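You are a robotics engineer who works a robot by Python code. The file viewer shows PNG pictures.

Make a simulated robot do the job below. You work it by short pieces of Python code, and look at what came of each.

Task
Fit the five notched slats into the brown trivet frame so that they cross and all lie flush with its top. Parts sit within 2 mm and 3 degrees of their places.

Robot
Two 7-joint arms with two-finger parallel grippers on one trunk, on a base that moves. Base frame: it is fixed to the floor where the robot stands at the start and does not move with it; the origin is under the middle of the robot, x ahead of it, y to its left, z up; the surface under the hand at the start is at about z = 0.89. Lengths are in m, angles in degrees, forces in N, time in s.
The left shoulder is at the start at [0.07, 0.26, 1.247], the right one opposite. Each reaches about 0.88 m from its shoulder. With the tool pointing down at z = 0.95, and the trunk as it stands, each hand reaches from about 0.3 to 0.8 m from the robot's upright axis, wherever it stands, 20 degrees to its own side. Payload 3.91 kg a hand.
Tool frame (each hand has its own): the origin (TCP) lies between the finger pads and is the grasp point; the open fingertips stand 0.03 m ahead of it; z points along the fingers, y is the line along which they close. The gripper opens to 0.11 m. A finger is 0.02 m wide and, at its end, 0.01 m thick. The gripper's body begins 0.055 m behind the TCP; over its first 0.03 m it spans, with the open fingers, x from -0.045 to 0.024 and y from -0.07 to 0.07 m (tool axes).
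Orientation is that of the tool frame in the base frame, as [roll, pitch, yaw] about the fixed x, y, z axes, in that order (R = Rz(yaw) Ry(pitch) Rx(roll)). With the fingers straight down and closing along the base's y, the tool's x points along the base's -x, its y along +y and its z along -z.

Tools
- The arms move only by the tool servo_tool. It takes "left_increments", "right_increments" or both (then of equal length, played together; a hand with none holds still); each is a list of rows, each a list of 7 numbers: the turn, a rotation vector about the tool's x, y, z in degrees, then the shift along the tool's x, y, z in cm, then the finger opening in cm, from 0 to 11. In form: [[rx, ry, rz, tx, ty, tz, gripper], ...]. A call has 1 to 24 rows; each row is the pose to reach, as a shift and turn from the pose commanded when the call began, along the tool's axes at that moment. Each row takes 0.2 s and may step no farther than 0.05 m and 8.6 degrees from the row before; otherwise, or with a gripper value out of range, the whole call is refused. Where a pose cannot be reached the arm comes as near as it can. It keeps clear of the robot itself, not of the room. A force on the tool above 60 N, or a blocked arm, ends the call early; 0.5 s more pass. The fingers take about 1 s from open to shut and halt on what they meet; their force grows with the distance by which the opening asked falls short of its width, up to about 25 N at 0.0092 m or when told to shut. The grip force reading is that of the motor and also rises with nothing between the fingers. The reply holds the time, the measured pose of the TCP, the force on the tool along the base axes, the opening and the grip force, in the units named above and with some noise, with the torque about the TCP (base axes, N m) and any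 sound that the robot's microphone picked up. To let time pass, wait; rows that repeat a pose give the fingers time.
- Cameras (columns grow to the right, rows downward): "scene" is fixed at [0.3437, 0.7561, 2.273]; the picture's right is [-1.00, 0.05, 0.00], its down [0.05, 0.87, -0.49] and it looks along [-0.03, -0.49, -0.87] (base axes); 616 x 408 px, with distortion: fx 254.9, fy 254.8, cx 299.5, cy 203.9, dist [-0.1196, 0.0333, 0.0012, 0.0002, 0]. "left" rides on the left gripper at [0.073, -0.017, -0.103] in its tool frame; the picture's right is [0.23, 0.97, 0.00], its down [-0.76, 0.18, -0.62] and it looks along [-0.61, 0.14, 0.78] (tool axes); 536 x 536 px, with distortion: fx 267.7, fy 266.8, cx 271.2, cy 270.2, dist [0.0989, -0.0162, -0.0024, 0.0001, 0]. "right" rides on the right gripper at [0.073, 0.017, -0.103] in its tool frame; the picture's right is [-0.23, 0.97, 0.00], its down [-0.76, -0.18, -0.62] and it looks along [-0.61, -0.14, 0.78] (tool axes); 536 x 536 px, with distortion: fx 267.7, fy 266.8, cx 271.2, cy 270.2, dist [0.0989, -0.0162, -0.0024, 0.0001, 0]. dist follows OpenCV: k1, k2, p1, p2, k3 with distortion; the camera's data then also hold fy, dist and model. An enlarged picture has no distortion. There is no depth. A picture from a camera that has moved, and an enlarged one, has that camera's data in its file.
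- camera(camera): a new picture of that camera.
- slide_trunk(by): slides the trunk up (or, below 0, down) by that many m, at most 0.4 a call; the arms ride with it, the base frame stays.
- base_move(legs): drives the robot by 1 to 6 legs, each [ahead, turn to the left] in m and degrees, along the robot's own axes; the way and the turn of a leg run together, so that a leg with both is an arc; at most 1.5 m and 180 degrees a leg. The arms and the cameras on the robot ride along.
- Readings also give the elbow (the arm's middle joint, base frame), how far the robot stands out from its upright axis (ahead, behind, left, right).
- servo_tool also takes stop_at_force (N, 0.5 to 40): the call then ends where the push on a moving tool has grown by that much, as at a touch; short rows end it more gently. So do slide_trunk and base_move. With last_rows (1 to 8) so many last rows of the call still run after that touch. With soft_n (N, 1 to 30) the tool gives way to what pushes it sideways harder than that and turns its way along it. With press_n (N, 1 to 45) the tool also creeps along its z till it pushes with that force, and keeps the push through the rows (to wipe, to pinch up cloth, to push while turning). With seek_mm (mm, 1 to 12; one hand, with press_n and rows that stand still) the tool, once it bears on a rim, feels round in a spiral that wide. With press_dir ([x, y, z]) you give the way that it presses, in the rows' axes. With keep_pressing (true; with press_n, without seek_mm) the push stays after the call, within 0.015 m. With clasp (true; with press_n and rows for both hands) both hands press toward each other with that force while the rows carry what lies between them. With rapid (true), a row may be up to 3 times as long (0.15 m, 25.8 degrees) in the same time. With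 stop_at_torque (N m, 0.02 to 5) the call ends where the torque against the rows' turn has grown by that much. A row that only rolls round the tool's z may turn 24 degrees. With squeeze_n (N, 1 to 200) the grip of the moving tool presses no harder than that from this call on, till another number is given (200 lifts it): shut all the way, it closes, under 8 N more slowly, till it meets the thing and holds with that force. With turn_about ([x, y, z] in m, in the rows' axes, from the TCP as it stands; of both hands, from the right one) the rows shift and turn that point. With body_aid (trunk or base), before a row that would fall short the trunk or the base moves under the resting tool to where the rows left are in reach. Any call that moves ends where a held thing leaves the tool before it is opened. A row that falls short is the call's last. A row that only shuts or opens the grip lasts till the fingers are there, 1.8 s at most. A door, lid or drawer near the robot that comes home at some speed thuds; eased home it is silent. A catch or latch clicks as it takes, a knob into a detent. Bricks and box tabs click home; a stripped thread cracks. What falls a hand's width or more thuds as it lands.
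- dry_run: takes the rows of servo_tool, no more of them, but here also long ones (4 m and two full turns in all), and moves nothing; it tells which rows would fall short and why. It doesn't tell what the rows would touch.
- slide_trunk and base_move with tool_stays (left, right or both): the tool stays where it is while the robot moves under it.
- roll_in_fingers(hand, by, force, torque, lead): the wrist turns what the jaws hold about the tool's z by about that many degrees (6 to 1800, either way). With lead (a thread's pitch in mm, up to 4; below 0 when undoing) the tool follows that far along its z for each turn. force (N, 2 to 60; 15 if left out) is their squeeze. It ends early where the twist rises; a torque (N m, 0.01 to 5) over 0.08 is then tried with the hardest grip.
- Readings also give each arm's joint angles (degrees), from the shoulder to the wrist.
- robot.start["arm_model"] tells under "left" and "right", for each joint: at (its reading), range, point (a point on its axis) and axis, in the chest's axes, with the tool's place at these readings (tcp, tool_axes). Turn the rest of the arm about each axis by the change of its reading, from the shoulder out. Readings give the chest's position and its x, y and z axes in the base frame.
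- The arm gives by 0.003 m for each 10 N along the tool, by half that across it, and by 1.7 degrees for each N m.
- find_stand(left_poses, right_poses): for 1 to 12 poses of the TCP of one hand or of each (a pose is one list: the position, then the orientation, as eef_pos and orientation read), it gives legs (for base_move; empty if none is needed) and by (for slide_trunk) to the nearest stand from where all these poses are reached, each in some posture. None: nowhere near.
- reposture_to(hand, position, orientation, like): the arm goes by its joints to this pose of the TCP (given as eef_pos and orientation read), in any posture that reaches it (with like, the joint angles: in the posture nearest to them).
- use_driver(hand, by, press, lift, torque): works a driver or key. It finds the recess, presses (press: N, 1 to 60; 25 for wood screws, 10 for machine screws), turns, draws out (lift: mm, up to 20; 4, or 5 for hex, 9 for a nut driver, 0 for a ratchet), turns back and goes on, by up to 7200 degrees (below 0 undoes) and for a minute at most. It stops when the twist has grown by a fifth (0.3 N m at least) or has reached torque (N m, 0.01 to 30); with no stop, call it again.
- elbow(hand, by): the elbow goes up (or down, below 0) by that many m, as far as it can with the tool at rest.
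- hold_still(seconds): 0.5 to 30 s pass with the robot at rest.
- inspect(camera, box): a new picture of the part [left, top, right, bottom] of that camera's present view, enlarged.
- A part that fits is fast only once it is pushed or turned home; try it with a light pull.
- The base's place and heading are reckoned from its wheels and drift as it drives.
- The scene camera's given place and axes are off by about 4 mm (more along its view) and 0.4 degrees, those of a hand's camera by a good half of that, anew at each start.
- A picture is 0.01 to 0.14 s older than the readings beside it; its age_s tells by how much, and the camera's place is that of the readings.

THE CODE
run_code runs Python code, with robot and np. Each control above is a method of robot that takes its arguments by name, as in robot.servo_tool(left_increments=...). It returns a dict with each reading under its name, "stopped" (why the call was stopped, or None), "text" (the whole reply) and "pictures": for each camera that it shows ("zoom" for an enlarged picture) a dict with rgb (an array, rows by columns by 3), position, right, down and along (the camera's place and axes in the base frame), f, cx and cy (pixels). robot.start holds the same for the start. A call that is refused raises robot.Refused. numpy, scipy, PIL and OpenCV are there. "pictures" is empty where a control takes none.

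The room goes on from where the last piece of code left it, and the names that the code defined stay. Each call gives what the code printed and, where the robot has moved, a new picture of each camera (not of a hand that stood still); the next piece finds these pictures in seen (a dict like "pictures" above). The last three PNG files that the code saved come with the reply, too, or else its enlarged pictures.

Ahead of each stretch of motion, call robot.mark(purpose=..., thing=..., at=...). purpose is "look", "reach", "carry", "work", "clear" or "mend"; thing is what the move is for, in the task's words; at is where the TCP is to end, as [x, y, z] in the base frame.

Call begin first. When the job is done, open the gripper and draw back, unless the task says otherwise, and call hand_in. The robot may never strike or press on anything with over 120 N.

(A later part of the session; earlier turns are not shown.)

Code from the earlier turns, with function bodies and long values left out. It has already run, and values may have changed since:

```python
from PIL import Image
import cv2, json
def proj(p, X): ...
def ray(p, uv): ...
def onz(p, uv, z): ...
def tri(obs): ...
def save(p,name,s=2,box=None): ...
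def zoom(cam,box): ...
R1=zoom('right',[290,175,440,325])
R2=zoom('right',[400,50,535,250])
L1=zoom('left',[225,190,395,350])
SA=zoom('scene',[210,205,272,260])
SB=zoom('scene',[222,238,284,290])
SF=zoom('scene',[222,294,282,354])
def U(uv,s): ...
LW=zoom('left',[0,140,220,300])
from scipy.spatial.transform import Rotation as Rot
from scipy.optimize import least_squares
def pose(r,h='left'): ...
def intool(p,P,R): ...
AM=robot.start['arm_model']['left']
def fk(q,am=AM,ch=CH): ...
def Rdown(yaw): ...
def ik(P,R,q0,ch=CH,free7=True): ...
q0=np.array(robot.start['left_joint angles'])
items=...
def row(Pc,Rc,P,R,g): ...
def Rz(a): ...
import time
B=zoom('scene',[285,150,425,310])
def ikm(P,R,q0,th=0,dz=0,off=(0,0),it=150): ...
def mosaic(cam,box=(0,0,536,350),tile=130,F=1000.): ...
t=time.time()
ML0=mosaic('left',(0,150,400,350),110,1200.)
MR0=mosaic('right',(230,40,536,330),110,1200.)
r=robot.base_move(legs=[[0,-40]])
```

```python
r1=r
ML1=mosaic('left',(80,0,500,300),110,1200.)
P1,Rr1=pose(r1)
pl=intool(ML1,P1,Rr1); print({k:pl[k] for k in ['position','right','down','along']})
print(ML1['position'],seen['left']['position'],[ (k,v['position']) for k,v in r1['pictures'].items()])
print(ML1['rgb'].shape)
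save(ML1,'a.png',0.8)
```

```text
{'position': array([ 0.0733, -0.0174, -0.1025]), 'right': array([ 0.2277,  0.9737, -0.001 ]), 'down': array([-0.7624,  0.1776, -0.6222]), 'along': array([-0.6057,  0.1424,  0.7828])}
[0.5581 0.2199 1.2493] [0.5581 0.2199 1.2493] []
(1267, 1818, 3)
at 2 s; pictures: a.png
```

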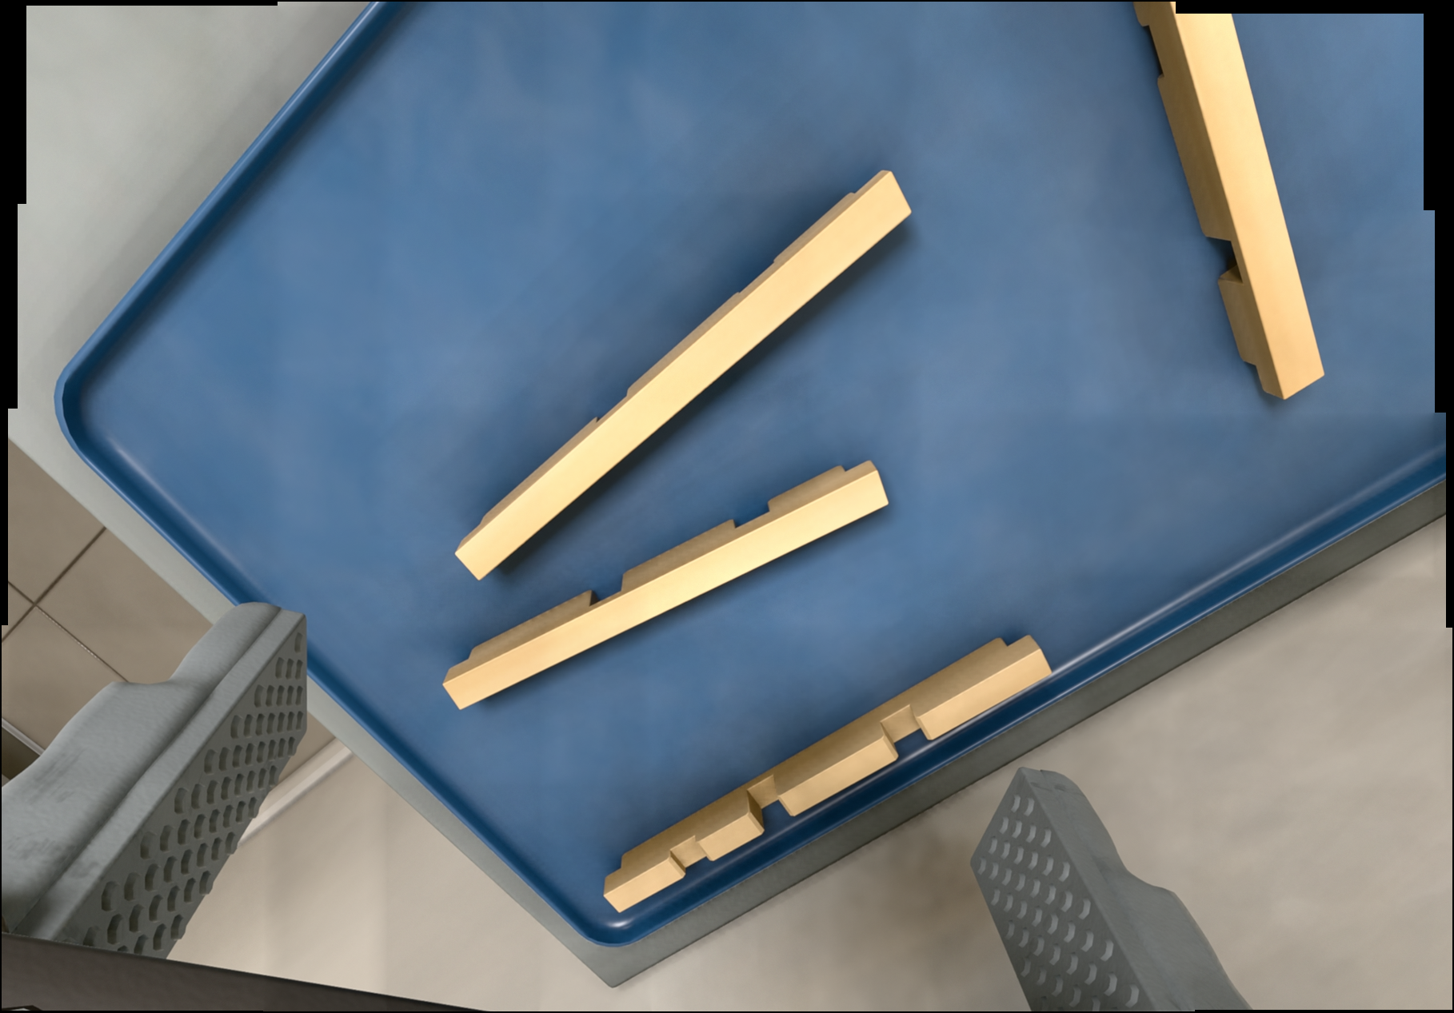

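```python
G=dict(w=.012,H=.024,tl=.010,th=.012,nw=.013,nd=.012,ch=.0012,LL=.200,LS=.170,a1=-.043,a2=.019,a3=.059,b1=-.014,b2=.044,
       IX=.181,IY=.151,FB=.018,FH=.027,pw=.013,pl=.010,pd=.012,zs=.922,zf=.922)
for k,(xy,h) in items.items():
    if k[0] in 'LS': G.update({k+'x':xy[0],k+'y':xy[1],k+'h':np.radians(h)})
G.update(Fx=.568,Fy=.650,Fh=np.radians(84.7))
def slat_model(g,long):
    L=(g['LL'] if long else g['LS'])/2;w=g['w']/2;H=g['H'];tl=g['tl'];th=g['th'];nw=g['nw']/2;nd=g['nd'];c=g['ch']
    ns=[g['a1'],g['a2'],g['a3']] if long else [g['b1'],g['b2']]
    pr=[(-L,0)]
    if long:
        for n in ns: pr+=[(n-nw-c,0),(n-nw,-c),(n-nw,-nd),(n+nw,-nd),(n+nw,-c),(n+nw+c,0)]
    pr+=[(L,0),(L,-th),(L-tl,-th),(L-tl,-H)]
    if not long:
        for n in ns[::-1]: pr+=[(n+nw+c,-H),(n+nw,-H+c),(n+nw,-H+nd),(n-nw,-H+nd),(n-nw,-H+c),(n-nw-c,-H)]
    pr+=[(-L+tl,-H),(-L+tl,-th),(-L,-th)]
    E=[]
    for i,a in enumerate(pr):
        b=pr[(i+1)%len(pr)]
        for s in (-w,w): E.append([(a[0],s,a[1]),(b[0],s,b[1])])
        E.append([(a[0],-w,a[1]),(a[0],w,a[1])])
    B=[]
    if long:
        B.append([(-L+tl,-w,-H),(L-tl,w,-nd)]); xs=[-L]+[v for n in ns for v in (n-nw,n+nw)]+[L]
        for i in range(0,len(xs),2):
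            B.append([(xs[i],-w,-max(th,nd)),(xs[i+1],w,-c)]);B.append([(xs[i]+c*(i>0),-w,-2*c),(xs[i+1]-c*(i<len(xs)-2),w,0)])
    else:
        B.append([(-L,-w,-th),(L,w,0)]); xs=[-L+tl]+[v for n in ns for v in (n-nw,n+nw)]+[L-tl]
        for i in range(0,len(xs),2): B.append([(xs[i],-w,-H),(xs[i+1],w,-th+.002)])
    return np.array(E),np.array(B)
def frame_model(g):
    ix,iy=g['IX']/2,g['IY']/2;ox,oy=ix+g['FB'],iy+g['FB'];H=g['FH'];pw=g['pw']/2;pl=g['pl'];pd=g['pd']
    E=[];B=[]
    for sw,(i1,i2,o1,o2,ns) in enumerate([(ix,iy,ox,oy,[g['a1'],g['a2'],g['a3']]),(iy,ix,oy,ox,[g['b1'],g['b2']])]):
        for s in (-1,1):
            f=(lambda a,b,z:(a,s*b,z)) if sw==0 else (lambda a,b,z:(s*b,a,z))
            E.append([f(-o1,o2,0),f(o1,o2,0)]);E.append([f(-o1,o2,-H),f(o1,o2,-H)]);E.append([f(-i1,i2,-H),f(i1,i2,-H)])
            pts=[(-i1,i2)]
            for n in ns:
                pts+=[(n-pw,i2),(n-pw,i2+pl),(n+pw,i2+pl),(n+pw,i2)]
                E.append([f(n-pw,i2,-pd),f(n+pw,i2,-pd)]);E.append([f(n-pw,i2,0),f(n-pw,i2,-pd)]);E.append([f(n+pw,i2,0),f(n+pw,i2,-pd)])
            pts+=[(i1,i2)]
            for a,b in zip(pts[:-1],pts[1:]): E.append([f(*a,0),f(*b,0)])
            B.append([f(-o1,i2,-H),f(o1,o2,-pd)]);B.append([f(-o1,i2+pl,-H),f(o1,o2,0)])
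            xs=[-o1]+[v for n in ns for v in (n-pw,n+pw)]+[o1]
            for i in range(0,len(xs),2): B.append([f(xs[i],i2,-H),f(xs[i+1],o2,0)])
    B=np.array(B)
    return np.array(E),np.stack([B.min(1),B.max(1)],1)
def model(g,o): return frame_model(g) if o[0]=='F' else slat_model(g,o[0]=='L')
def camR(p):
    M=np.stack([p['right'],p['down'],p['along']],1);u,_,vt=np.linalg.svd(M);return u@vt
MOUNT=[np.array([0.0733,-0.0172,-0.1026]),camR(dict(right=[0.228,0.9737,0],down=[-0.762,0.1784,-0.6226],along=[-0.6062,0.1419,0.7826]))]
def toolpose(p):
    R=camR(p)@MOUNT[1].T; return p['position']-R@MOUNT[0],R
def vec(g,k,n): return np.array([g.get(k+str(i),0.) for i in range(n)])
def campose(g,v):
    p=v['pic']
    if 'R0' not in v: v['R0']=camR(p)
    R=v['R0'];c=vec(g,'c'+v['cam'],6)
    P=p['position']+R@c[:3];R=R@Rot.from_rotvec(c[3:]).as_matrix()
    if v.get('free'):
        c=vec(g,'v'+v['free'],6);P=P+c[:3];R=Rot.from_rotvec(c[3:]).as_matrix()@R
    return P,R
def objpose(g,o,v=None):
    z=g.get(o+'z',g['zf'] if o[0]=='F' else g['zs'])
    P=np.array([g[o+'x'],g[o+'y'],z]);R=Rot.from_euler('xyz',[g.get(o+'r',0),g.get(o+'p',0),g[o+'h']]).as_matrix()
    if o.endswith('_t'):   # held: pose in the tool frame turned z-up
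        if 'T' not in v: v['T']=toolpose(v['pic'])
        Pt,Rt=v['T'];Rt=Rt@np.diag([1,-1,-1.]);P=Pt+Rt@P;R=Rt@R
    return P,R
def pj(p,C,X):
    Y=(X-C[0])@C[1]; return Y[...,:2]/Y[...,2:]*p['f']+[p['cx'],p['cy']]
def occluded(O,X,B,eps=2e-4):
    d=X-O;d=np.where(np.abs(d)<1e-12,1e-12,d)
    t1=(B[None,:,0]+eps-O)/d[:,None];t2=(B[None,:,1]-eps-O)/d[:,None]
    tn=np.minimum(t1,t2).max(2);tf=np.maximum(t1,t2).min(2)
    return ((tn<tf)&(tn<1)&(tf>0)).any(1)
def gripboxes(wd):
    h=wd/2
    B=[[(-.047,-.056,-.12),(.0275,.056,-.0535)]]
    for s in(-1,1): B+=[[(-.012,s*(h-.001),-.06),(.014,s*(h+.012),.032)],[(-.012,s*(h-.001),-.06),(.014,s*(h+.016),.008)],[(-.016,s*(h-.001),-.07),(.018,s*(h+.018),-.038)]]
    B=np.array(B);return np.stack([B.min(1),B.max(1)],1)
from scipy.ndimage import map_coordinates
def samples(g,v,o,step=7):
    p=v['pic'];C=campose(g,v);E,_=model(g,o);P,R=objpose(g,o,v);W=E@R.T+P
    dep=((W-C[0])@C[1])[...,2];uv=pj(p,C,W);ln=np.linalg.norm(uv[:,1]-uv[:,0],axis=1)
    I=[];T=[]
    for i in range(len(E)):
        if ln[i]<12 or dep[i].min()<0.01: continue
        n=int(min(max(2,ln[i]/step),60));m=min(0.3,5/ln[i]+0.02);I+=[i]*n;T+=list(np.linspace(m,1-m,n))
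    I=np.array(I,int);T=np.array(T);X=W[I,0]+(W[I,1]-W[I,0])*T[:,None];u=pj(p,C,X)
    d=(uv[I,1]-uv[I,0])/ln[I,None];N=np.stack([-d[:,1],d[:,0]],1)
    h,w=p['rgb'].shape[:2];ok=(u[:,0]>5)&(u[:,0]<w-6)&(u[:,1]>5)&(u[:,1]<h-6)
    if 'valid' in p:
        if 'val2' not in p: p['val2']=cv2.erode(p['valid'].astype(np.uint8),np.ones((15,15),np.uint8))>0
        ok[ok]&=p['val2'][u[ok,1].astype(int),u[ok,0].astype(int)]
    for o2 in v['objs']:
        P2,R2_=objpose(g,o2,v);ok&=~occluded((C[0]-P2)@R2_,(X-P2)@R2_,model(g,o2)[1])
    if 'wd' in v:
        Pt,Rt=v.get('tool') or toolpose(p);ok&=~occluded((p['position']-Pt)@Rt,(X-C[0]+p['position']-Pt)@Rt,gripboxes(v['wd']),0)
    return I[ok],T[ok],u[ok],N[ok]
def measure(g,v,o,rad,thr=3.0):
    I,T,u,N=samples(g,v,o);p=v['pic']
    if len(I)==0: return I,T,u,N,T
    if 'sm' not in p: p['sm']=cv2.GaussianBlur(p['rgb'].astype(np.float32),(0,0),0.8)
    s=np.arange(-rad-1,rad+1.01,0.5);D=np.stack([N[:,1],-N[:,0]],1);pr=0
    for k in(-2,0,2):
        q=(u[:,None]+N[:,None]*s[None,:,None]+D[:,None]*k).astype(np.float32)
        pr=pr+np.stack([map_coordinates(p['sm'][...,c],[q[...,1],q[...,0]],order=1,mode='nearest') for c in range(3)],-1)/3
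    gr=np.linalg.norm(pr[:,2:]-pr[:,:-2],axis=2);s=s[1:-1]
    pk=np.zeros_like(gr,bool);pk[:,1:-1]=(gr[:,1:-1]>=gr[:,2:])&(gr[:,1:-1]>=gr[:,:-2])
    sc=np.sqrt(gr)*pk*np.exp(-(s/rad)**2*0.7);j=np.clip(sc.argmax(1),1,len(s)-2);a=np.arange(len(j))
    y0,y1,y2=gr[a,j-1],gr[a,j],gr[a,j+1];off=s[j]+0.5*np.clip(0.5*(y0-y2)/(y0-2*y1+y2-1e-9),-1,1)
    ok=(y1>thr)&(sc[a,j]>0)
    return I[ok],T[ok],(u+N*off[:,None])[ok],N[ok],np.clip(y1[ok]/12,0.2,1)
def fit(g,views,keys,rads=(12,6,3),prior={},verbose=True,only=None):
    g=dict(g)
    for k in keys: g.setdefault(k,0.)
    for rad in rads:
        M=[(v,o,measure(g,v,o,rad)) for v in views for o in v['objs'] if only is None or o in only]
        M=[m for m in M if len(m[2][0])]
        x0=np.array([g[k] for k in keys])
        def res(x,split=False):
            h=dict(g);h.update(zip(keys,x0+x*1e-3));out=[];mc={};cc={}
            for v,o,(I,T,u,N,wt) in M:
                if o[0] not in mc: mc[o[0]]=model(h,o)[0]
                if id(v) not in cc: cc[id(v)]=campose(h,v)
                E=mc[o[0]];P,R=objpose(h,o,v);X=(E[I,0]+(E[I,1]-E[I,0])*T[:,None])@R.T+P
                out.append(((pj(v['pic'],cc[id(v)],X)-u)*N).sum(1)*(1 if split else wt*v.get('wt',1)))
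            if split: return out
            return np.concatenate(out+[np.repeat([(h[k]-m)/s/3 for k,(m,s) in prior.items() if k in keys],9),x*1e-3])
        s=least_squares(res,np.zeros(len(keys)),loss='cauchy',f_scale=max(0.6,rad/5),max_nfev=25,diff_step=None,x_scale='jac')
        rs=res(s.x,True);g.update(zip(keys,x0+s.x*1e-3))
    if verbose:
        print(' '.join(f"{v['name']}/{o}:{len(r)},{np.median(np.abs(r)):.2f}" for (v,o,_),r in zip(M,rs)))
        sd=np.sqrt(np.diag(np.linalg.pinv(s.jac.T@s.jac)))
        print(' '.join(f'{k}={g[k]*1000:.2f}({e:.2f})' for k,e in zip(keys,sd)))
    return g
def draw(g,v,name,s=1,box=None):
    im=v['pic']['rgb'].copy()
    if box=='auto':
        u=np.concatenate([samples(g,v,o)[2] for o in v['objs']]);box=[max(0,int(u[:,0].min()-60)),max(0,int(u[:,1].min()-60)),int(u[:,0].max()+60),int(u[:,1].max()+60)]
    o0=np.zeros(2)
    if box: im=im[box[1]:box[3],box[0]:box[2]];o0=np.array(box[:2])
    if s is None: s=1300/max(im.shape[:2])
    im=cv2.resize(im,None,fx=s,fy=s,interpolation=cv2.INTER_CUBIC if s>1 else cv2.INTER_AREA)
    for o in v['objs']:
        for u in samples(g,v,o)[2]:
            u=(u-o0+.5)*s-.5; cv2.circle(im,(int(u[0]*16),int(u[1]*16)),18,(0,255,0) if o[0]=='F' else (255,0,0),-1,cv2.LINE_AA,4)
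    Image.fromarray(im).save(name)
VL1=dict(name='L1',pic=ML1,cam='L',objs=['LA','S1','S2','S3'],wd=.11)
for nm,a,b in [('S1',(459,710),(102,607)),('S1',(444,684),(98,568)),('S2',(479,580),(221,455)),('S2',(911,211),(980,179)),('LA',(619,912),(188,916)),('table',(612,988),(84,1003))]:
    print(nm,tri([(ML1,U(a,.8)),(R1,U(b,2))]))
G['zs']=0.920
for k,a,b in [('S1',(451.5,697),(882.5,487)),('S2',(467,566),(901,192)),('LA',(1046,660),(612,903))]:
    A,Bq=onz(ML1,U([a,b],.8),G['zs']);print(k,A,Bq,np.linalg.norm(A-Bq))
    G[k+'x'],G[k+'y']=((A+Bq)/2)[:2];G[k+'h']=np.arctan2(*(Bq-A)[1::-1])
A,Bq=onz(ML1,U([(1203,14),(1305,387)],.8),G['zs']);d=(Bq-A)/np.linalg.norm(Bq-A);G['S3x'],G['S3y']=(Bq-d*.085)[:2];G['S3h']=np.arctan2(d[1],d[0])
draw(G,VL1,'a.png',None,'auto')
```

```text
S1 (array([0.6734, 0.0723, 0.9176]), [np.float64(0.0007031373514064292), np.float64(0.0007031373514063397)])
S1 (array([0.6622, 0.073 , 0.9164]), [np.float64(0.0004944466393788729), np.float64(0.0004944466393786962)])
S2 (array([0.6351, 0.1071, 0.9178]), [np.float64(0.0005601036655991645), np.float64(0.0005601036655993289)])
S2 (array([0.6018, 0.2739, 0.9202]), [np.float64(0.0006127449939349151), np.float64(0.0006127449939349425)])
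LA (array([0.7874, 0.0792, 0.9187]), [np.float64(0.0013081333987625579), np.float64(0.0013081333987625462)])
table (array([0.8482, 0.0407, 0.8915]), [np.float64(0.0010456005822978036), np.float64(0.0010456005822979727)])
S1 [0.6663 0.0745 0.92  ] [0.6681 0.2425 0.92  ] 0.16800804202440914
S2 [0.6283 0.1074 0.92  ] [0.5969 0.2723 0.92  ] 0.16784210821015663
LA [0.7521 0.2759 0.92  ] [0.7794 0.0804 0.92  ] 0.19740528053666992
at 2 s; pictures: a.png
```

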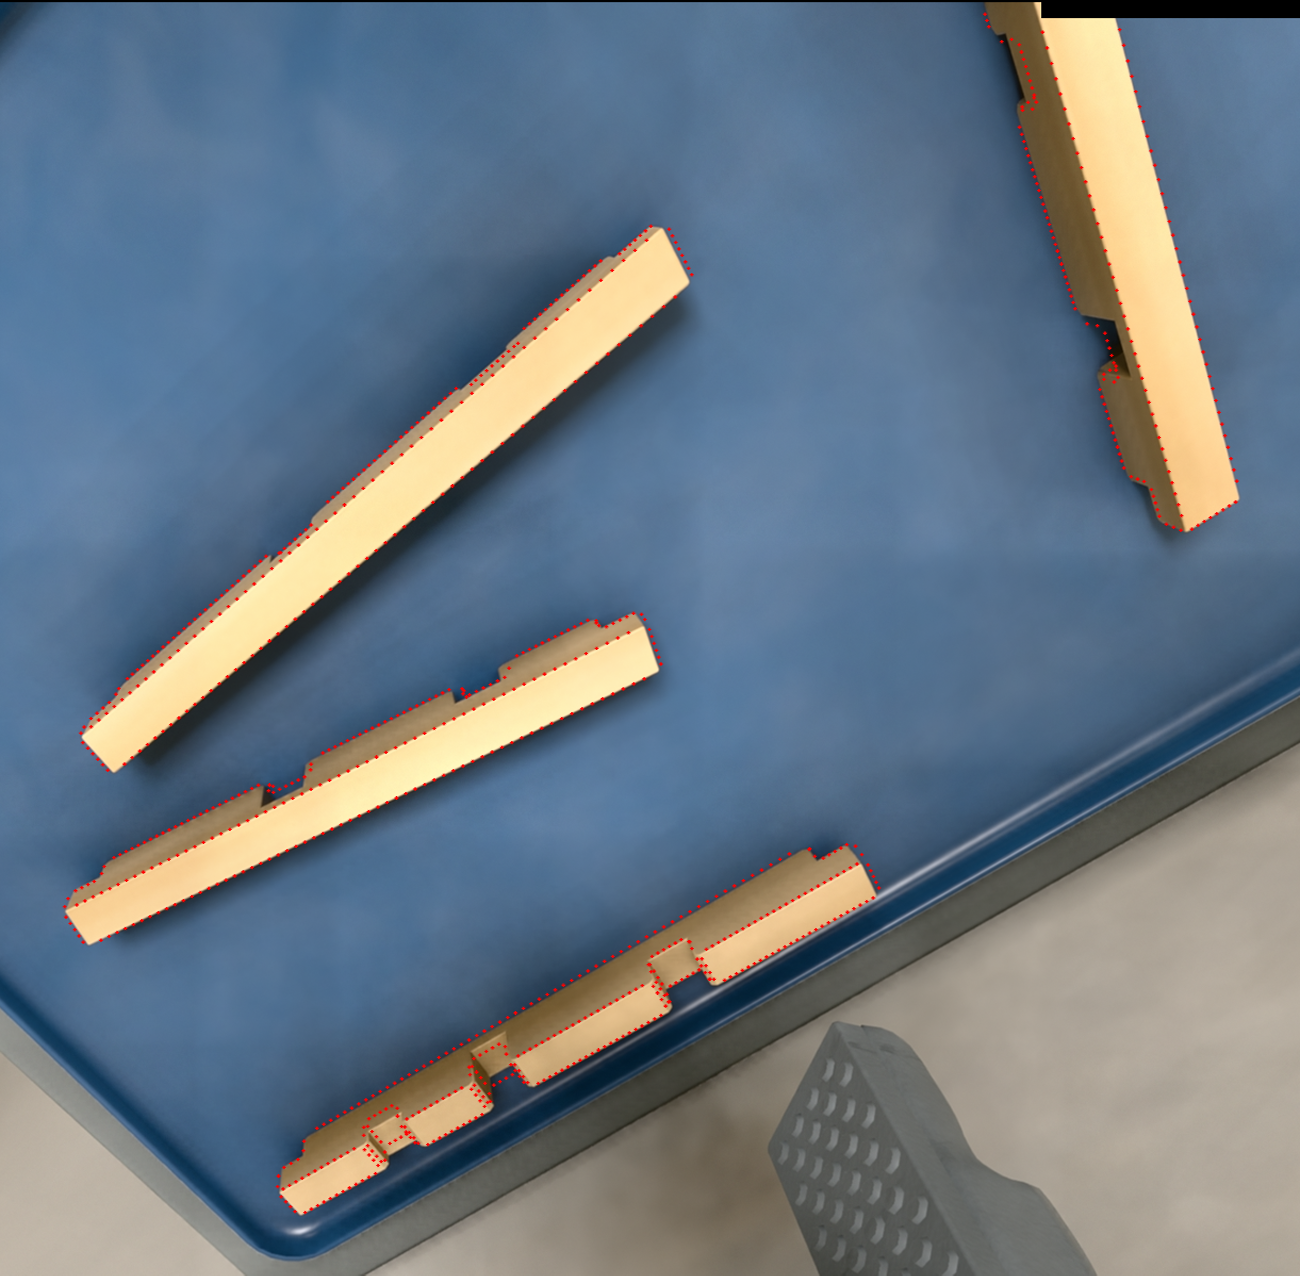

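```python
def slat_model(g,o):
    long=o[0]=='L';nm=o[:2]
    L=(g['LL'] if long else g['LS'])/2;w=g['w']/2;H=g['H'];tl=g['tl'];th=g['th'];nw=g['nw']/2;c=g['ch'];c2=g.get('ch2',0.001)
    ns=[g['a1'],g['a2'],g['a3']] if long else [g['b1'],g['b2']]
    ns=[n+g.get(nm+'n%d'%i,0) for i,n in enumerate(ns)]
    ds=[g[nm+'d%d'%i] for i in range(len(ns))]
    pr=[(-L,0)]
    if long:
        for n,nd in zip(ns,ds): pr+=[(n-nw-c,0),(n-nw,-c),(n-nw,-nd),(n+nw,-nd),(n+nw,-c),(n+nw+c,0)]
    pr+=[(L,0),(L,-th),(L-tl,-th),(L-tl,-H)]
    if not long:
        for n,nd in list(zip(ns,ds))[::-1]: pr+=[(n+nw+c2,-H),(n+nw,-H+c2),(n+nw,-H+nd),(n-nw,-H+nd),(n-nw,-H+c2),(n-nw-c2,-H)]
    pr+=[(-L+tl,-H),(-L+tl,-th),(-L,-th)]
    E=[]
    for i,a in enumerate(pr):
        b=pr[(i+1)%len(pr)]
        for s in (-w,w): E.append([(a[0],s,a[1]),(b[0],s,b[1])])
        E.append([(a[0],-w,a[1]),(a[0],w,a[1])])
    B=[[(-L,-w,-th),(-L+2*tl,w,0)],[(L-2*tl,-w,-th),(L,w,0)]];xs=[-L+tl]+[v for n in ns for v in (n-nw,n+nw)]+[L-tl]
    for i in range(0,len(xs),2):
        B.append([(xs[i],-w,-H),(xs[i+1],w,-c*long)])
        if long: B.append([(xs[i]+c,-w,-3*c),(xs[i+1]-c,w,0)])
    for n,nd in zip(ns,ds): B.append([(n-.01,-w,-H),(n+.01,w,-nd)] if long else [(n-.01,-w,-H+nd),(n+.01,w,0)])
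    return np.array(E),np.array(B)
def model(g,o): return frame_model(g) if o[0]=='F' else slat_model(g,o)
def fit(g,views,keys,rads=(12,6,3),prior={},verbose=True,only=None):
    g=dict(g)
    for k in keys: g.setdefault(k,0.)
    for rad in rads:
        M=[(v,o,measure(g,v,o,rad)) for v in views for o in v['objs'] if only is None or o in only]
        M=[m for m in M if len(m[2][0])]
        x0=np.array([g[k] for k in keys])
        def res(x,split=False):
            h=dict(g);h.update(zip(keys,x0+x*1e-3));out=[];mc={};cc={}
            for v,o,(I,T,u,N,wt) in M:
                if o[:2] not in mc: mc[o[:2]]=model(h,o)[0]
                if id(v) not in cc: cc[id(v)]=campose(h,v)
                E=mc[o[:2]];P,R=objpose(h,o,v);X=(E[I,0]+(E[I,1]-E[I,0])*T[:,None])@R.T+P
                out.append(((pj(v['pic'],cc[id(v)],X)-u)*N).sum(1)*(1 if split else wt*v.get('wt',1)))
            if split: return out
            return np.concatenate(out+[np.repeat([(h[k]-m)/s/3 for k,(m,s) in prior.items() if k in keys],9),x*1e-3])
        def jac(x):
            r0=res(x);return np.array([(res(x+d*1e-3)-r0)/1e-3 for d in np.eye(len(x))]).T
        x=np.zeros(len(keys));fs=max(0.6,rad/5);nd=sum(len(m[2][0]) for m in M)
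        for outer in range(2):
            J=jac(x);r0=res(x);dx=np.zeros(len(x))
            for it in range(15):
                rr=r0+J@dx;w=1/(1+(rr/(fs*(4 if it<3 and outer==0 else 1)))**2);w[nd:]=1
                Hs=J.T@(J*w[:,None]);dx=-np.linalg.solve(Hs,J.T@(w*r0))
            x=x+dx
        rs=res(x,True);g.update(zip(keys,x0+x*1e-3))
    if verbose:
        print(' '.join(f"{v['name']}/{o}:{len(r)},{np.median(np.abs(r)):.2f}" for (v,o,_),r in zip(M,rs)))
        sd=np.sqrt(np.diag(np.linalg.inv(Hs)))
        print(' '.join(f'{k}={g[k]*1000:.2f}({e:.2f})' for k,e in zip(keys,sd)))
    return g
for k,ds in dict(LA=[12,16,8],LB=[8,12,16],S1=[16,12],S2=[12,8],S3=[8,16]).items():
    for i,d in enumerate(ds): G[k+'d%d'%i]=d*1e-3
G.update(zs=.918,LL=.198,LS=.169)
def pk(*os,ax='xyh'): return [o+a for o in os for a in ax]
def ck(c): return [c+str(i) for i in range(6)]
PRI={}
for c,(a,b) in dict(cL=(.0015,.003),cR=(.003,.005),cS=(.005,.007)).items():
    for i in range(6): PRI[c+str(i)]=(0,a if i<3 else b)
G=fit(G,[VL1],pk('LA','S1','S2','S3'),rads=(12,6))
# seed other cameras' offsets from hand-picked corners
def seed(g,v,pts,keys):
    def f(x):
        h=dict(g);h.update(zip(keys,x));out=[]
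        for o,loc,p,uv in pts:
            P,R=objpose(h,o);out+=list(pj(p,campose(h,v),P+R@np.array(loc))-uv)
        return np.r_[out,[(h[k]-PRI[k][0])/PRI[k][1] for k in keys if k in PRI]]
    s=least_squares(f,[g.get(k,0.) for k in keys],x_scale=1e-3);g.update(zip(keys,s.x));print('seed',s.fun.round(1))
VR0=dict(name='R0',pic=MR0,cam='R',objs=['LA','LB','S1','S2','S3'],wd=.11,tool=pose(robot.start,'right'))
VSA=dict(name='SA',pic=SA,cam='S',objs=['LA','LB','S1','S2','S3']);VSB=dict(name='SB',pic=SB,cam='S',objs=['LA','LB','S1','S2','S3'])
ls,ll=.0845,.099
seed(G,VR0,[('S1',(-ls,-.006,0),R1,U((102,607),2)),('S2',(ls,-.006,0),R1,U((980,179),2)),('LA',(ll,.006,0),R1,U((188,916),2)),('S3',(ls,.006,0),R2,U((812,1006),2)),('S3',(-ls,.006,0),R2,U((867,432),2))],ck('cR'))
seed(G,VSA,[('S1',(-ls,0,0),SA,U((746,222),2.5)),('S2',(ls,0,0),SA,U((938,800),2.5)),('LA',(ll,0,0),SA,U((387,255),2.5)),('S3',(ls,0,0),SB,U((335,548),2.5)),('S3',(-ls,0,0),SB,U((936,428),2.5)),('LB',(-ll,0,0),SB,U((1062,139),2.5)),('LB',(ll,0,0),SB,U((1180,817),2.5))],ck('cS')+pk('LB'))
ALL=['LA','LB','S1','S2','S3']
DK=[k+'d%d'%i for k in ALL for i in range(3 if k[0]=='L' else 2)]
DIM=['w','H','tl','th','nw','LL','LS','a1','a2','a3','b1','b2']
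t=time.time()
G=fit(G,[VL1,VR0,VSA,VSB],pk(*ALL)+ck('cR')+ck('cS')+['zs']+DIM,rads=(8,5),prior=PRI)
G=fit(G,[VL1,VR0,VSA,VSB],pk(*ALL)+ck('cR')+ck('cS')+['zs']+DIM+DK,rads=(6,4,3),prior=PRI)
print(time.time()-t)
draw(G,VL1,'a.png',None,'auto');draw(G,VR0,'b.png',None,'auto');draw(G,VSB,'c.png',None,'auto')
```

```text
L1/LA:326,0.52 L1/S1:225,0.53 L1/S2:232,0.42 L1/S3:154,0.98
LAx=767.34(0.03) LAy=178.37(0.05) LAh=-1431.27(0.51) S1x=667.93(0.02) S1y=158.07(0.08) S1h=1559.41(0.48) S2x=613.00(0.02) S2y=189.68(0.06) S2h=1760.44(0.35) S3x=613.86(0.07) S3y=354.85(0.03) S3h=153.07(0.74)
seed [ 0.1 -0.4 -1.   2.4  0.9 -0.4 -0.3 -1.   0.6 -1.1  0.4  0.3  1.9  0.6  0.5 -1.1]
seed [-0.1 -0.5 -1.7  0.9  0.  -0.1  1.1 -0.5  0.5  0.2  0.2  0.9 -0.2 -0.8  0.   0.6  0.9 -0.5 -0.  -0.5]
L1/LA:328,0.21 L1/S1:227,0.07 L1/S2:232,0.05 L1/S3:168,0.15 R0/LA:89,0.09 R0/LB:223,0.06 R0/S1:170,0.12 R0/S2:125,0.09 R0/S3:214,0.12 SA/LA:124,0.15 SA/LB:53,0.38 SA/S1:86,0.11 SA/S2:85,0.12 SA/S3:5,0.03 SB/LA:48,0.11 SB/LB:143,0.42 SB/S1:18,0.07 SB/S2:34,0.09 SB/S3:106,0.07
LAx=767.18(0.77) LAy=177.63(0.17) LAh=-1431.94(0.41) LBx=479.87(0.30) LBy=355.16(0.52) LBh=1741.52(0.66) S1x=667.77(0.41) S1y=158.05(0.24) S1h=1559.44(0.39) S2x=612.94(0.20) S2y=189.55(0.12) S2h=1760.34(0.31) S3x=615.88(0.22) S3y=355.00(0.50) S3h=152.31(0.49) cR0=0.97(0.75) cR1=-0.95(0.45) cR2=6.03(0.57) cR3=0.75(0.63) cR4=1.71(0.86) cR5=1.38(0.39) cS0=-8.96(2.69) cS1=-0.27(2.60) cS2=-0.85(4.27) cS3=-5.49(1.79) cS4=6.47(1.68) cS5=-1.22(0.82) zs=918.27(1.23) w=11.88(0.05) H=23.06(0.09) tl=8.94(0.09) th=13.17(0.12) nw=12.89(0.08) LL=199.11(0.75) LS=169.36(0.63) a1=-43.58(0.19) a2=17.93(0.13) a3=57.82(0.25) b1=-15.89(0.10) b2=41.60(0.17)
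L1/LA:329,0.18 L1/S1:229,0.05 L1/S2:232,0.04 L1/S3:164,0.13 R0/LA:93,0.08 R0/LB:220,0.06 R0/S1:170,0.10 R0/S2:126,0.08 R0/S3:210,0.09 SA/LA:124,0.11 SA/LB:53,0.38 SA/S1:86,0.12 SA/S2:85,0.10 SA/S3:5,0.03 SB/LA:48,0.12 SB/LB:143,0.30 SB/S1:18,0.05 SB/S2:34,0.07 SB/S3:107,0.07
LAx=767.60(0.86) LAy=177.54(0.19) LAh=-1432.01(0.43) LBx=479.71(0.33) LBy=355.46(0.57) LBh=1741.46(0.68) S1x=667.99(0.45) S1y=157.93(0.26) S1h=1559.39(0.40) S2x=613.05(0.23) S2y=189.49(0.13) S2h=1760.27(0.32) S3x=616.04(0.25) S3y=355.29(0.55) S3h=152.24(0.50) cR0=0.66(0.81) cR1=-1.12(0.46) cR2=5.81(0.62) cR3=0.73(0.64) cR4=1.74(0.88) cR5=1.35(0.41) cS0=-7.76(2.79) cS1=-0.90(2.62) cS2=-2.80(4.68) cS3=-5.91(1.80) cS4=5.96(1.71) cS5=-1.17(0.84) zs=917.60(1.36) w=11.90(0.05) H=23.10(0.11) tl=8.97(0.09) th=13.22(0.12) nw=12.91(0.08) LL=199.53(0.83) LS=169.68(0.70) a1=-43.74(0.20) a2=17.96(0.13) a3=57.76(0.27) b1=-15.86(0.12) b2=41.64(0.19) LAd0=12.10(0.17) LAd1=18.15(0.21) LAd2=6.17(0.22) LBd0=6.13(0.17) LBd1=12.14(0.57) LBd2=19.35(1.97) S1d0=17.90(0.27) S1d1=11.92(0.26) S2d0=11.93(0.30) S2d1=5.84(0.67) S3d0=5.95(0.17) S3d1=17.90(0.19)
1.1725091934204102
at 2 s; pictures: a.png, b.png, c.png
```

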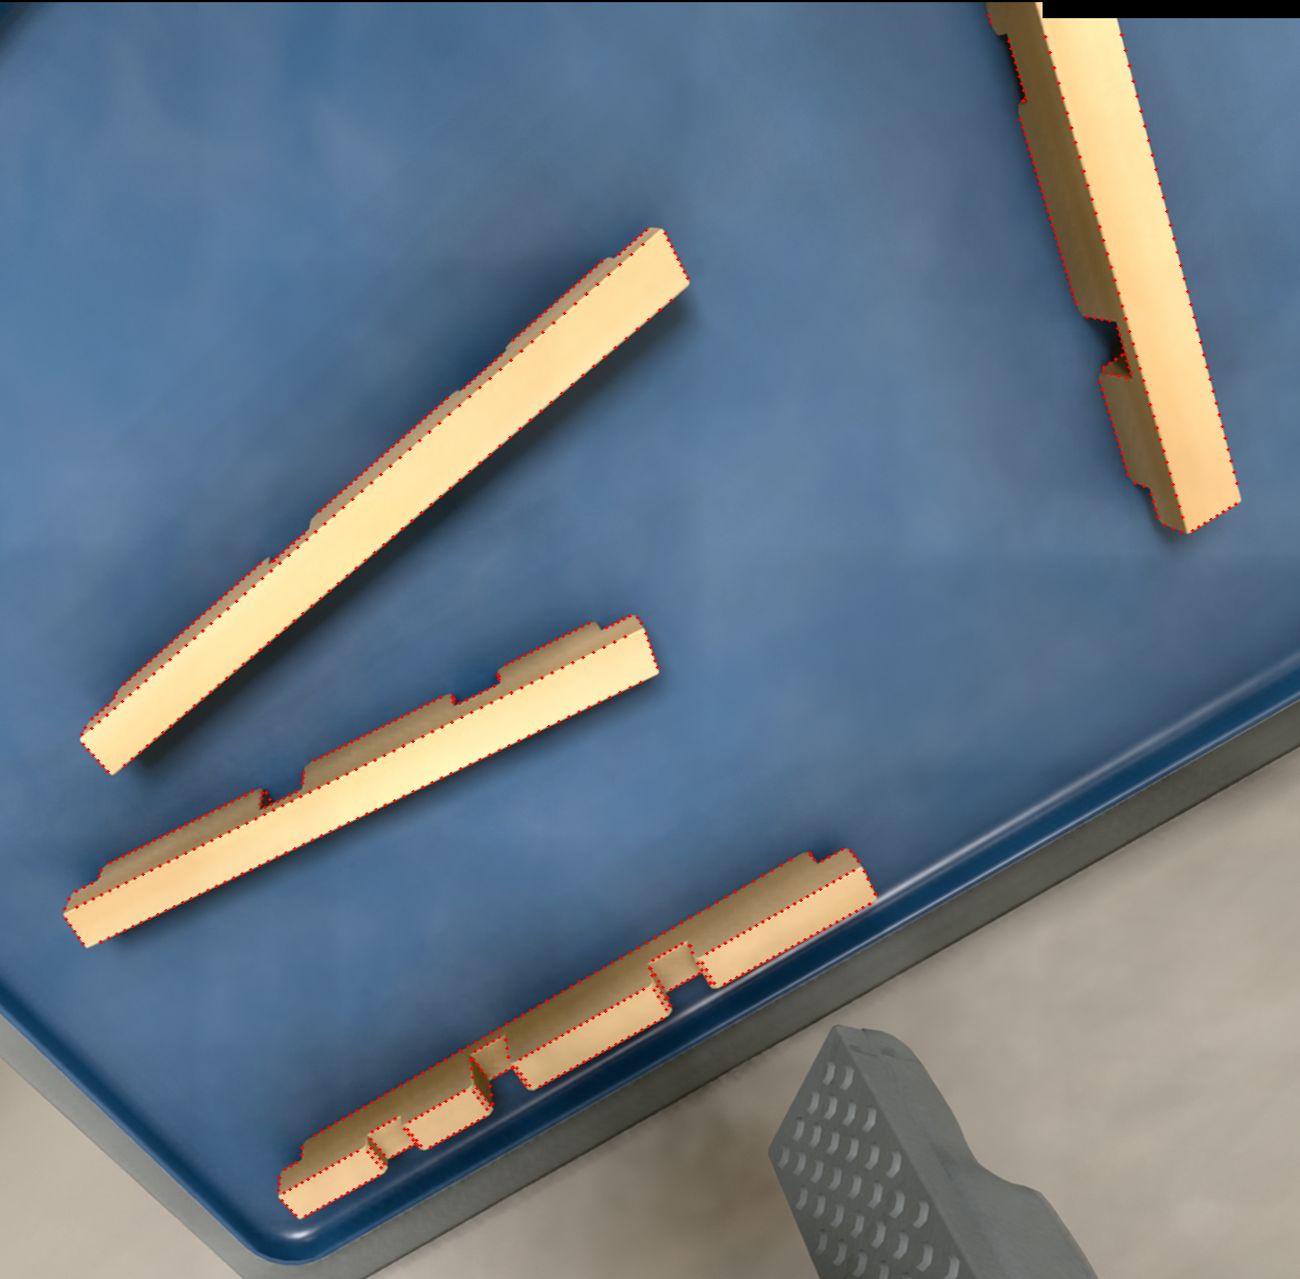

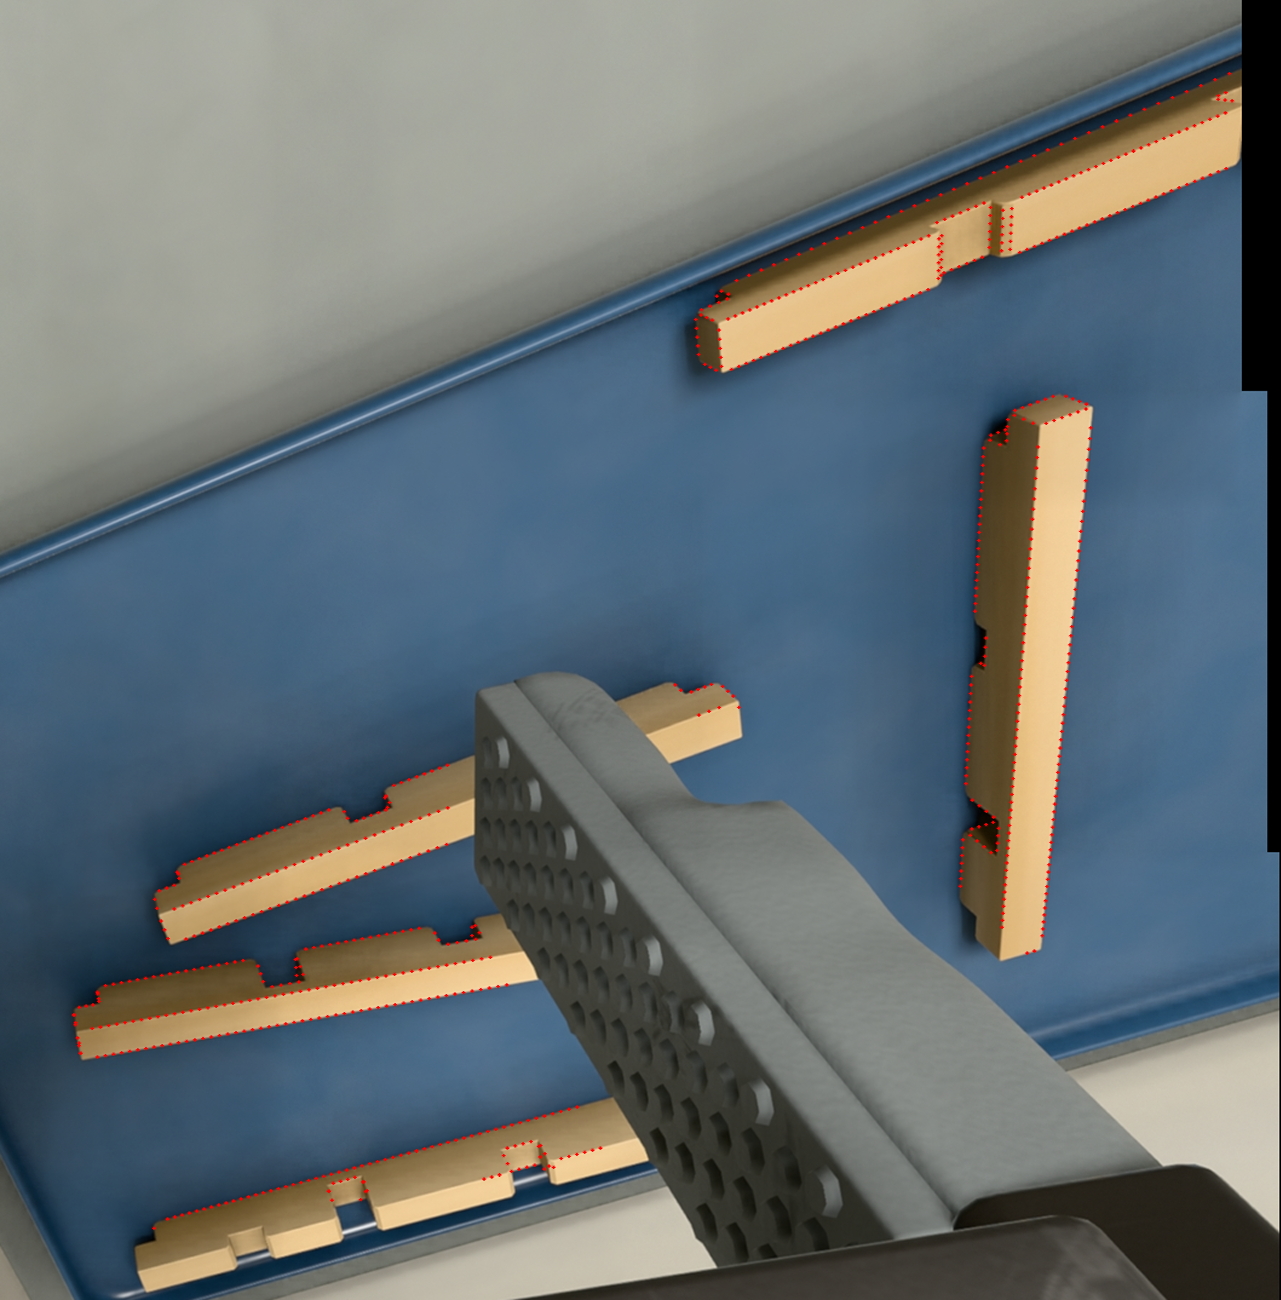

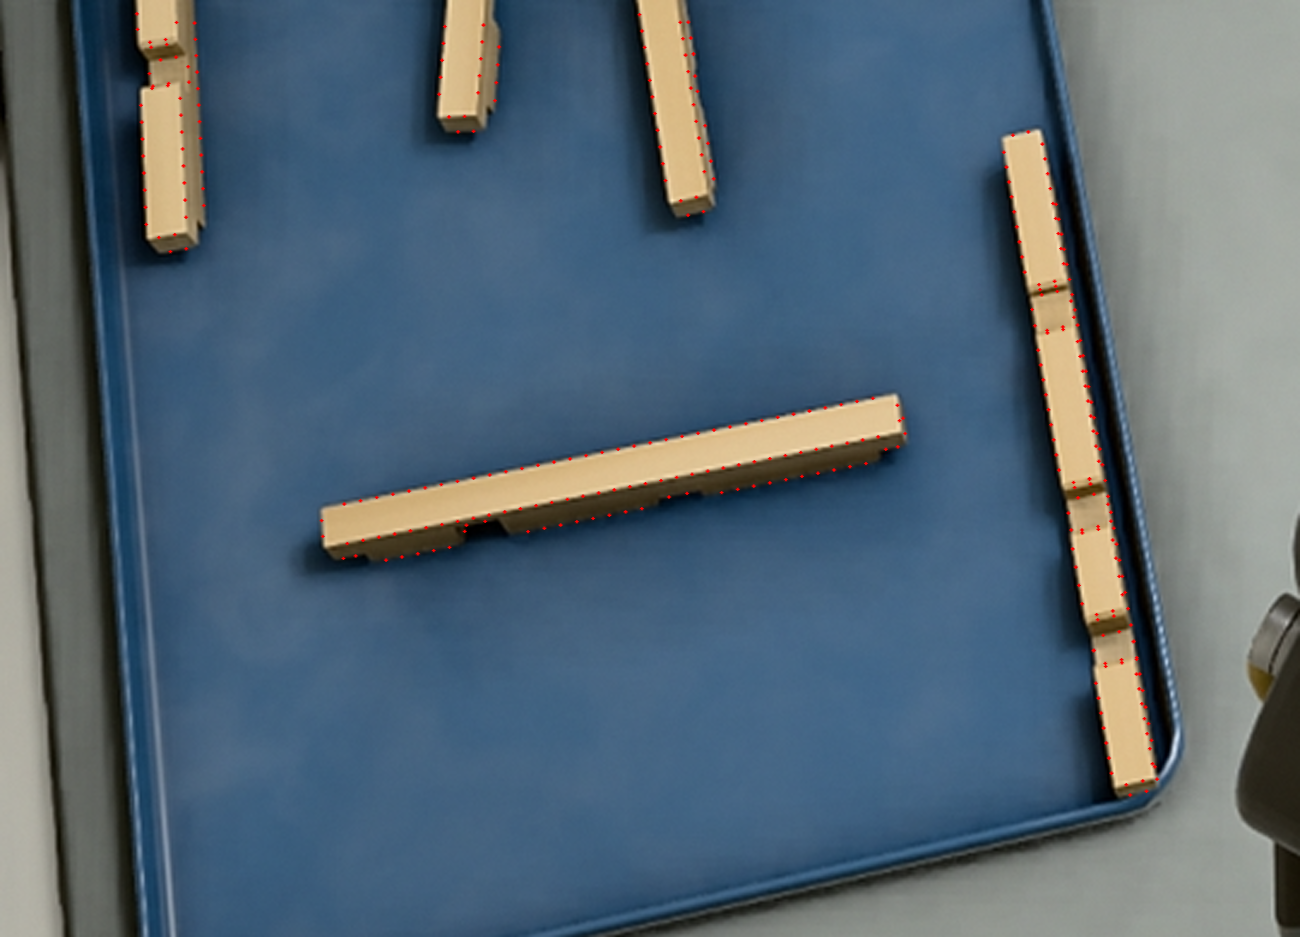

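```python
VL0=dict(name='L0',pic=ML0,cam='L',objs=['LB','S2','S3','F'],wd=.11,free='0')
VSF=dict(name='SF',pic=SF,cam='S',objs=['F'])
for i,s in enumerate([.002,.002,.0003,.0005,.0005,.01]): PRI['v0%d'%i]=(0,s)
ox,oy=.1085,.0935
seed(G,VSF,[('F',(-ox,-oy,0),SF,U((551,76),2.5)),('F',(-ox,oy,0),SF,U((1130,103),2.5)),('F',(ox,oy,0),SF,U((1065,883),2.5)),('F',(ox,-oy,0),SF,U((429,852),2.5))],pk('F'))
G['zf']=.918
seed(G,VL0,[('F',(-ox,oy,0),L1,U((267,238),2)),('LB',(-ll,-.006,0),LW,U((105,428),2)),('LB',(ll,-.006,0),LW,U((914,470),2))],ck('v0'))
V=[VL1,VR0,VSA,VSB,VL0,VSF]
FD=['IX','IY','FB','FH','pw','pl','pd']
G=fit(G,V,pk('F')+ck('v0')+['zf'],rads=(12,8),prior=PRI)
G=fit(G,V,pk(*ALL,'F')+ck('cL')+ck('v0')+ck('cR')+ck('cS')+['zs','zf']+DIM+DK+FD,rads=(6,4,3),prior=PRI)
draw(G,VL0,'a.png',None,'auto');draw(G,VSF,'b.png',None,'auto')
def cal(g,v,p=None):
    P,R=campose(g,v);q=dict(p or v['pic']);q.update(position=P,right=R[:,0],down=R[:,1],along=R[:,2]);return q
# rim: outer silhouette & inner edge, as distance from LB's axis for trial heights
Pb,Rb=objpose(G,'LB')
for z in (.898,.902,.906,.910):
    o=[((onz(cal(G,v,p),U(uv,s),z)-Pb)@Rb)[:,:2].round(4).tolist() for v,p,uv,s in [(VL0,LW,[(400,330),(400,352)],2),(VR0,R2,[(1000,46),(1000,66)],2),(VSB,SB,[(1170,400),(1159,400)],2.5)]]
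    print(z,o)
```

```text
seed [ 0.5  1.  -0.6  0.7 -1.6 -0.8  1.6 -0.5]
seed [ 1.6 -0.5 -0.5  0.2 -1.9  0.9  0.2 -2.1  0.6 -0.4 -0.2  0. ]
L1/LA:329,0.19 L1/S1:229,0.06 L1/S2:232,0.04 L1/S3:164,0.13 R0/LA:93,0.08 R0/LB:220,0.05 R0/S1:170,0.10 R0/S2:126,0.09 R0/S3:210,0.09 SA/LA:124,0.12 SA/LB:53,0.38 SA/S1:86,0.11 SA/S2:85,0.12 SA/S3:5,0.03 SB/LA:48,0.12 SB/LB:143,0.36 SB/S1:18,0.05 SB/S2:34,0.12 SB/S3:107,0.07 L0/LB:221,0.67 L0/S2:9,0.61 L0/F:351,0.85 SF/F:464,1.14
Fx=568.46(0.08) Fy=657.30(0.06) Fh=1470.79(0.49) v00=0.60(0.16) v01=-0.70(0.18) v02=2.53(0.17) v03=-1.22(0.39) v04=-1.98(0.44) v05=-8.19(0.31) zf=925.18(0.25)
L1/LA:327,0.16 L1/S1:230,0.06 L1/S2:232,0.12 L1/S3:164,0.13 R0/LA:102,0.11 R0/LB:219,0.05 R0/S1:169,0.08 R0/S2:127,0.07 R0/S3:210,0.08 SA/LA:124,0.10 SA/LB:53,0.32 SA/S1:86,0.09 SA/S2:85,0.10 SA/S3:5,0.03 SB/LA:48,0.09 SB/LB:143,0.34 SB/S1:18,0.06 SB/S2:34,0.08 SB/S3:107,0.09 L0/LB:220,0.13 L0/S2:9,0.10 L0/F:346,0.12 SF/F:424,0.10
LAx=765.62(1.70) LAy=176.99(1.41) LAh=-1431.01(2.21) LBx=477.41(1.28) LBy=354.99(1.33) LBh=1742.04(2.20) S1x=666.00(1.47) S1y=157.29(1.32) S1h=1560.12(2.19) S2x=610.98(1.37) S2y=188.89(1.27) S2h=1760.59(2.18) S3x=613.83(1.43) S3y=354.84(1.39) S3h=151.67(2.21) Fx=567.15(1.65) Fy=657.13(2.02) Fh=1474.85(2.22) cL0=-0.43(1.25) cL1=-0.56(1.25) cL2=-1.45(1.34) cL3=1.04(0.81) cL4=-2.36(1.46) cL5=-1.90(1.72) v00=-0.23(1.22) v01=-1.92(1.23) v02=0.42(0.22) v03=-0.23(0.46) v04=-0.15(0.47) v05=-2.32(0.60) cR0=-0.29(1.30) cR1=-1.86(1.28) cR2=3.89(1.28) cR3=1.65(0.73) cR4=1.12(1.57) cR5=0.50(1.73) cS0=-5.74(2.65) cS1=1.17(2.41) cS2=-4.02(3.98) cS3=-3.84(1.52) cS4=6.07(1.74) cS5=-1.54(2.07) zs=917.71(1.92) zf=921.46(1.95) w=11.92(0.04) H=23.18(0.09) tl=8.97(0.09) th=13.22(0.11) nw=12.93(0.08) LL=199.61(0.69) LS=169.94(0.59) a1=-43.74(0.16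) a2=18.00(0.10) a3=57.85(0.23) b1=-15.91(0.10) b2=41.70(0.16) LAd0=12.15(0.16) LAd1=18.16(0.19) LAd2=6.18(0.22) LBd0=6.13(0.12) LBd1=12.10(0.30) LBd2=19.08(1.94) S1d0=17.98(0.27) S1d1=11.96(0.26) S2d0=11.99(0.30) S2d1=5.71(0.69) S3d0=6.01(0.17) S3d1=17.98(0.19) IX=183.36(0.65) IY=153.41(0.55) FB=17.68(0.08) FH=29.05(0.17) pw=12.98(0.16) pl=8.88(0.10) pd=14.05(0.26)
0.898 [[[-0.0304, 0.0151], [-0.0324, 0.0093]], [[0.0168, 0.015], [0.0172, 0.011]], [[-0.0216, 0.0169], [-0.0223, 0.0138]]]
0.902 [[[-0.0278, 0.0168], [-0.0298, 0.011]], [[0.0142, 0.0163], [0.0146, 0.0123]], [[-0.0203, 0.017], [-0.021, 0.0139]]]
0.906 [[[-0.0252, 0.0184], [-0.0272, 0.0127]], [[0.0116, 0.0175], [0.012, 0.0136]], [[-0.019, 0.0171], [-0.0198, 0.014]]]
0.91 [[[-0.0226, 0.0201], [-0.0245, 0.0144]], [[0.009, 0.0188], [0.0094, 0.0149]], [[-0.0178, 0.0172], [-0.0185, 0.0141]]]
at 2 s; pictures: a.png, b.png
```

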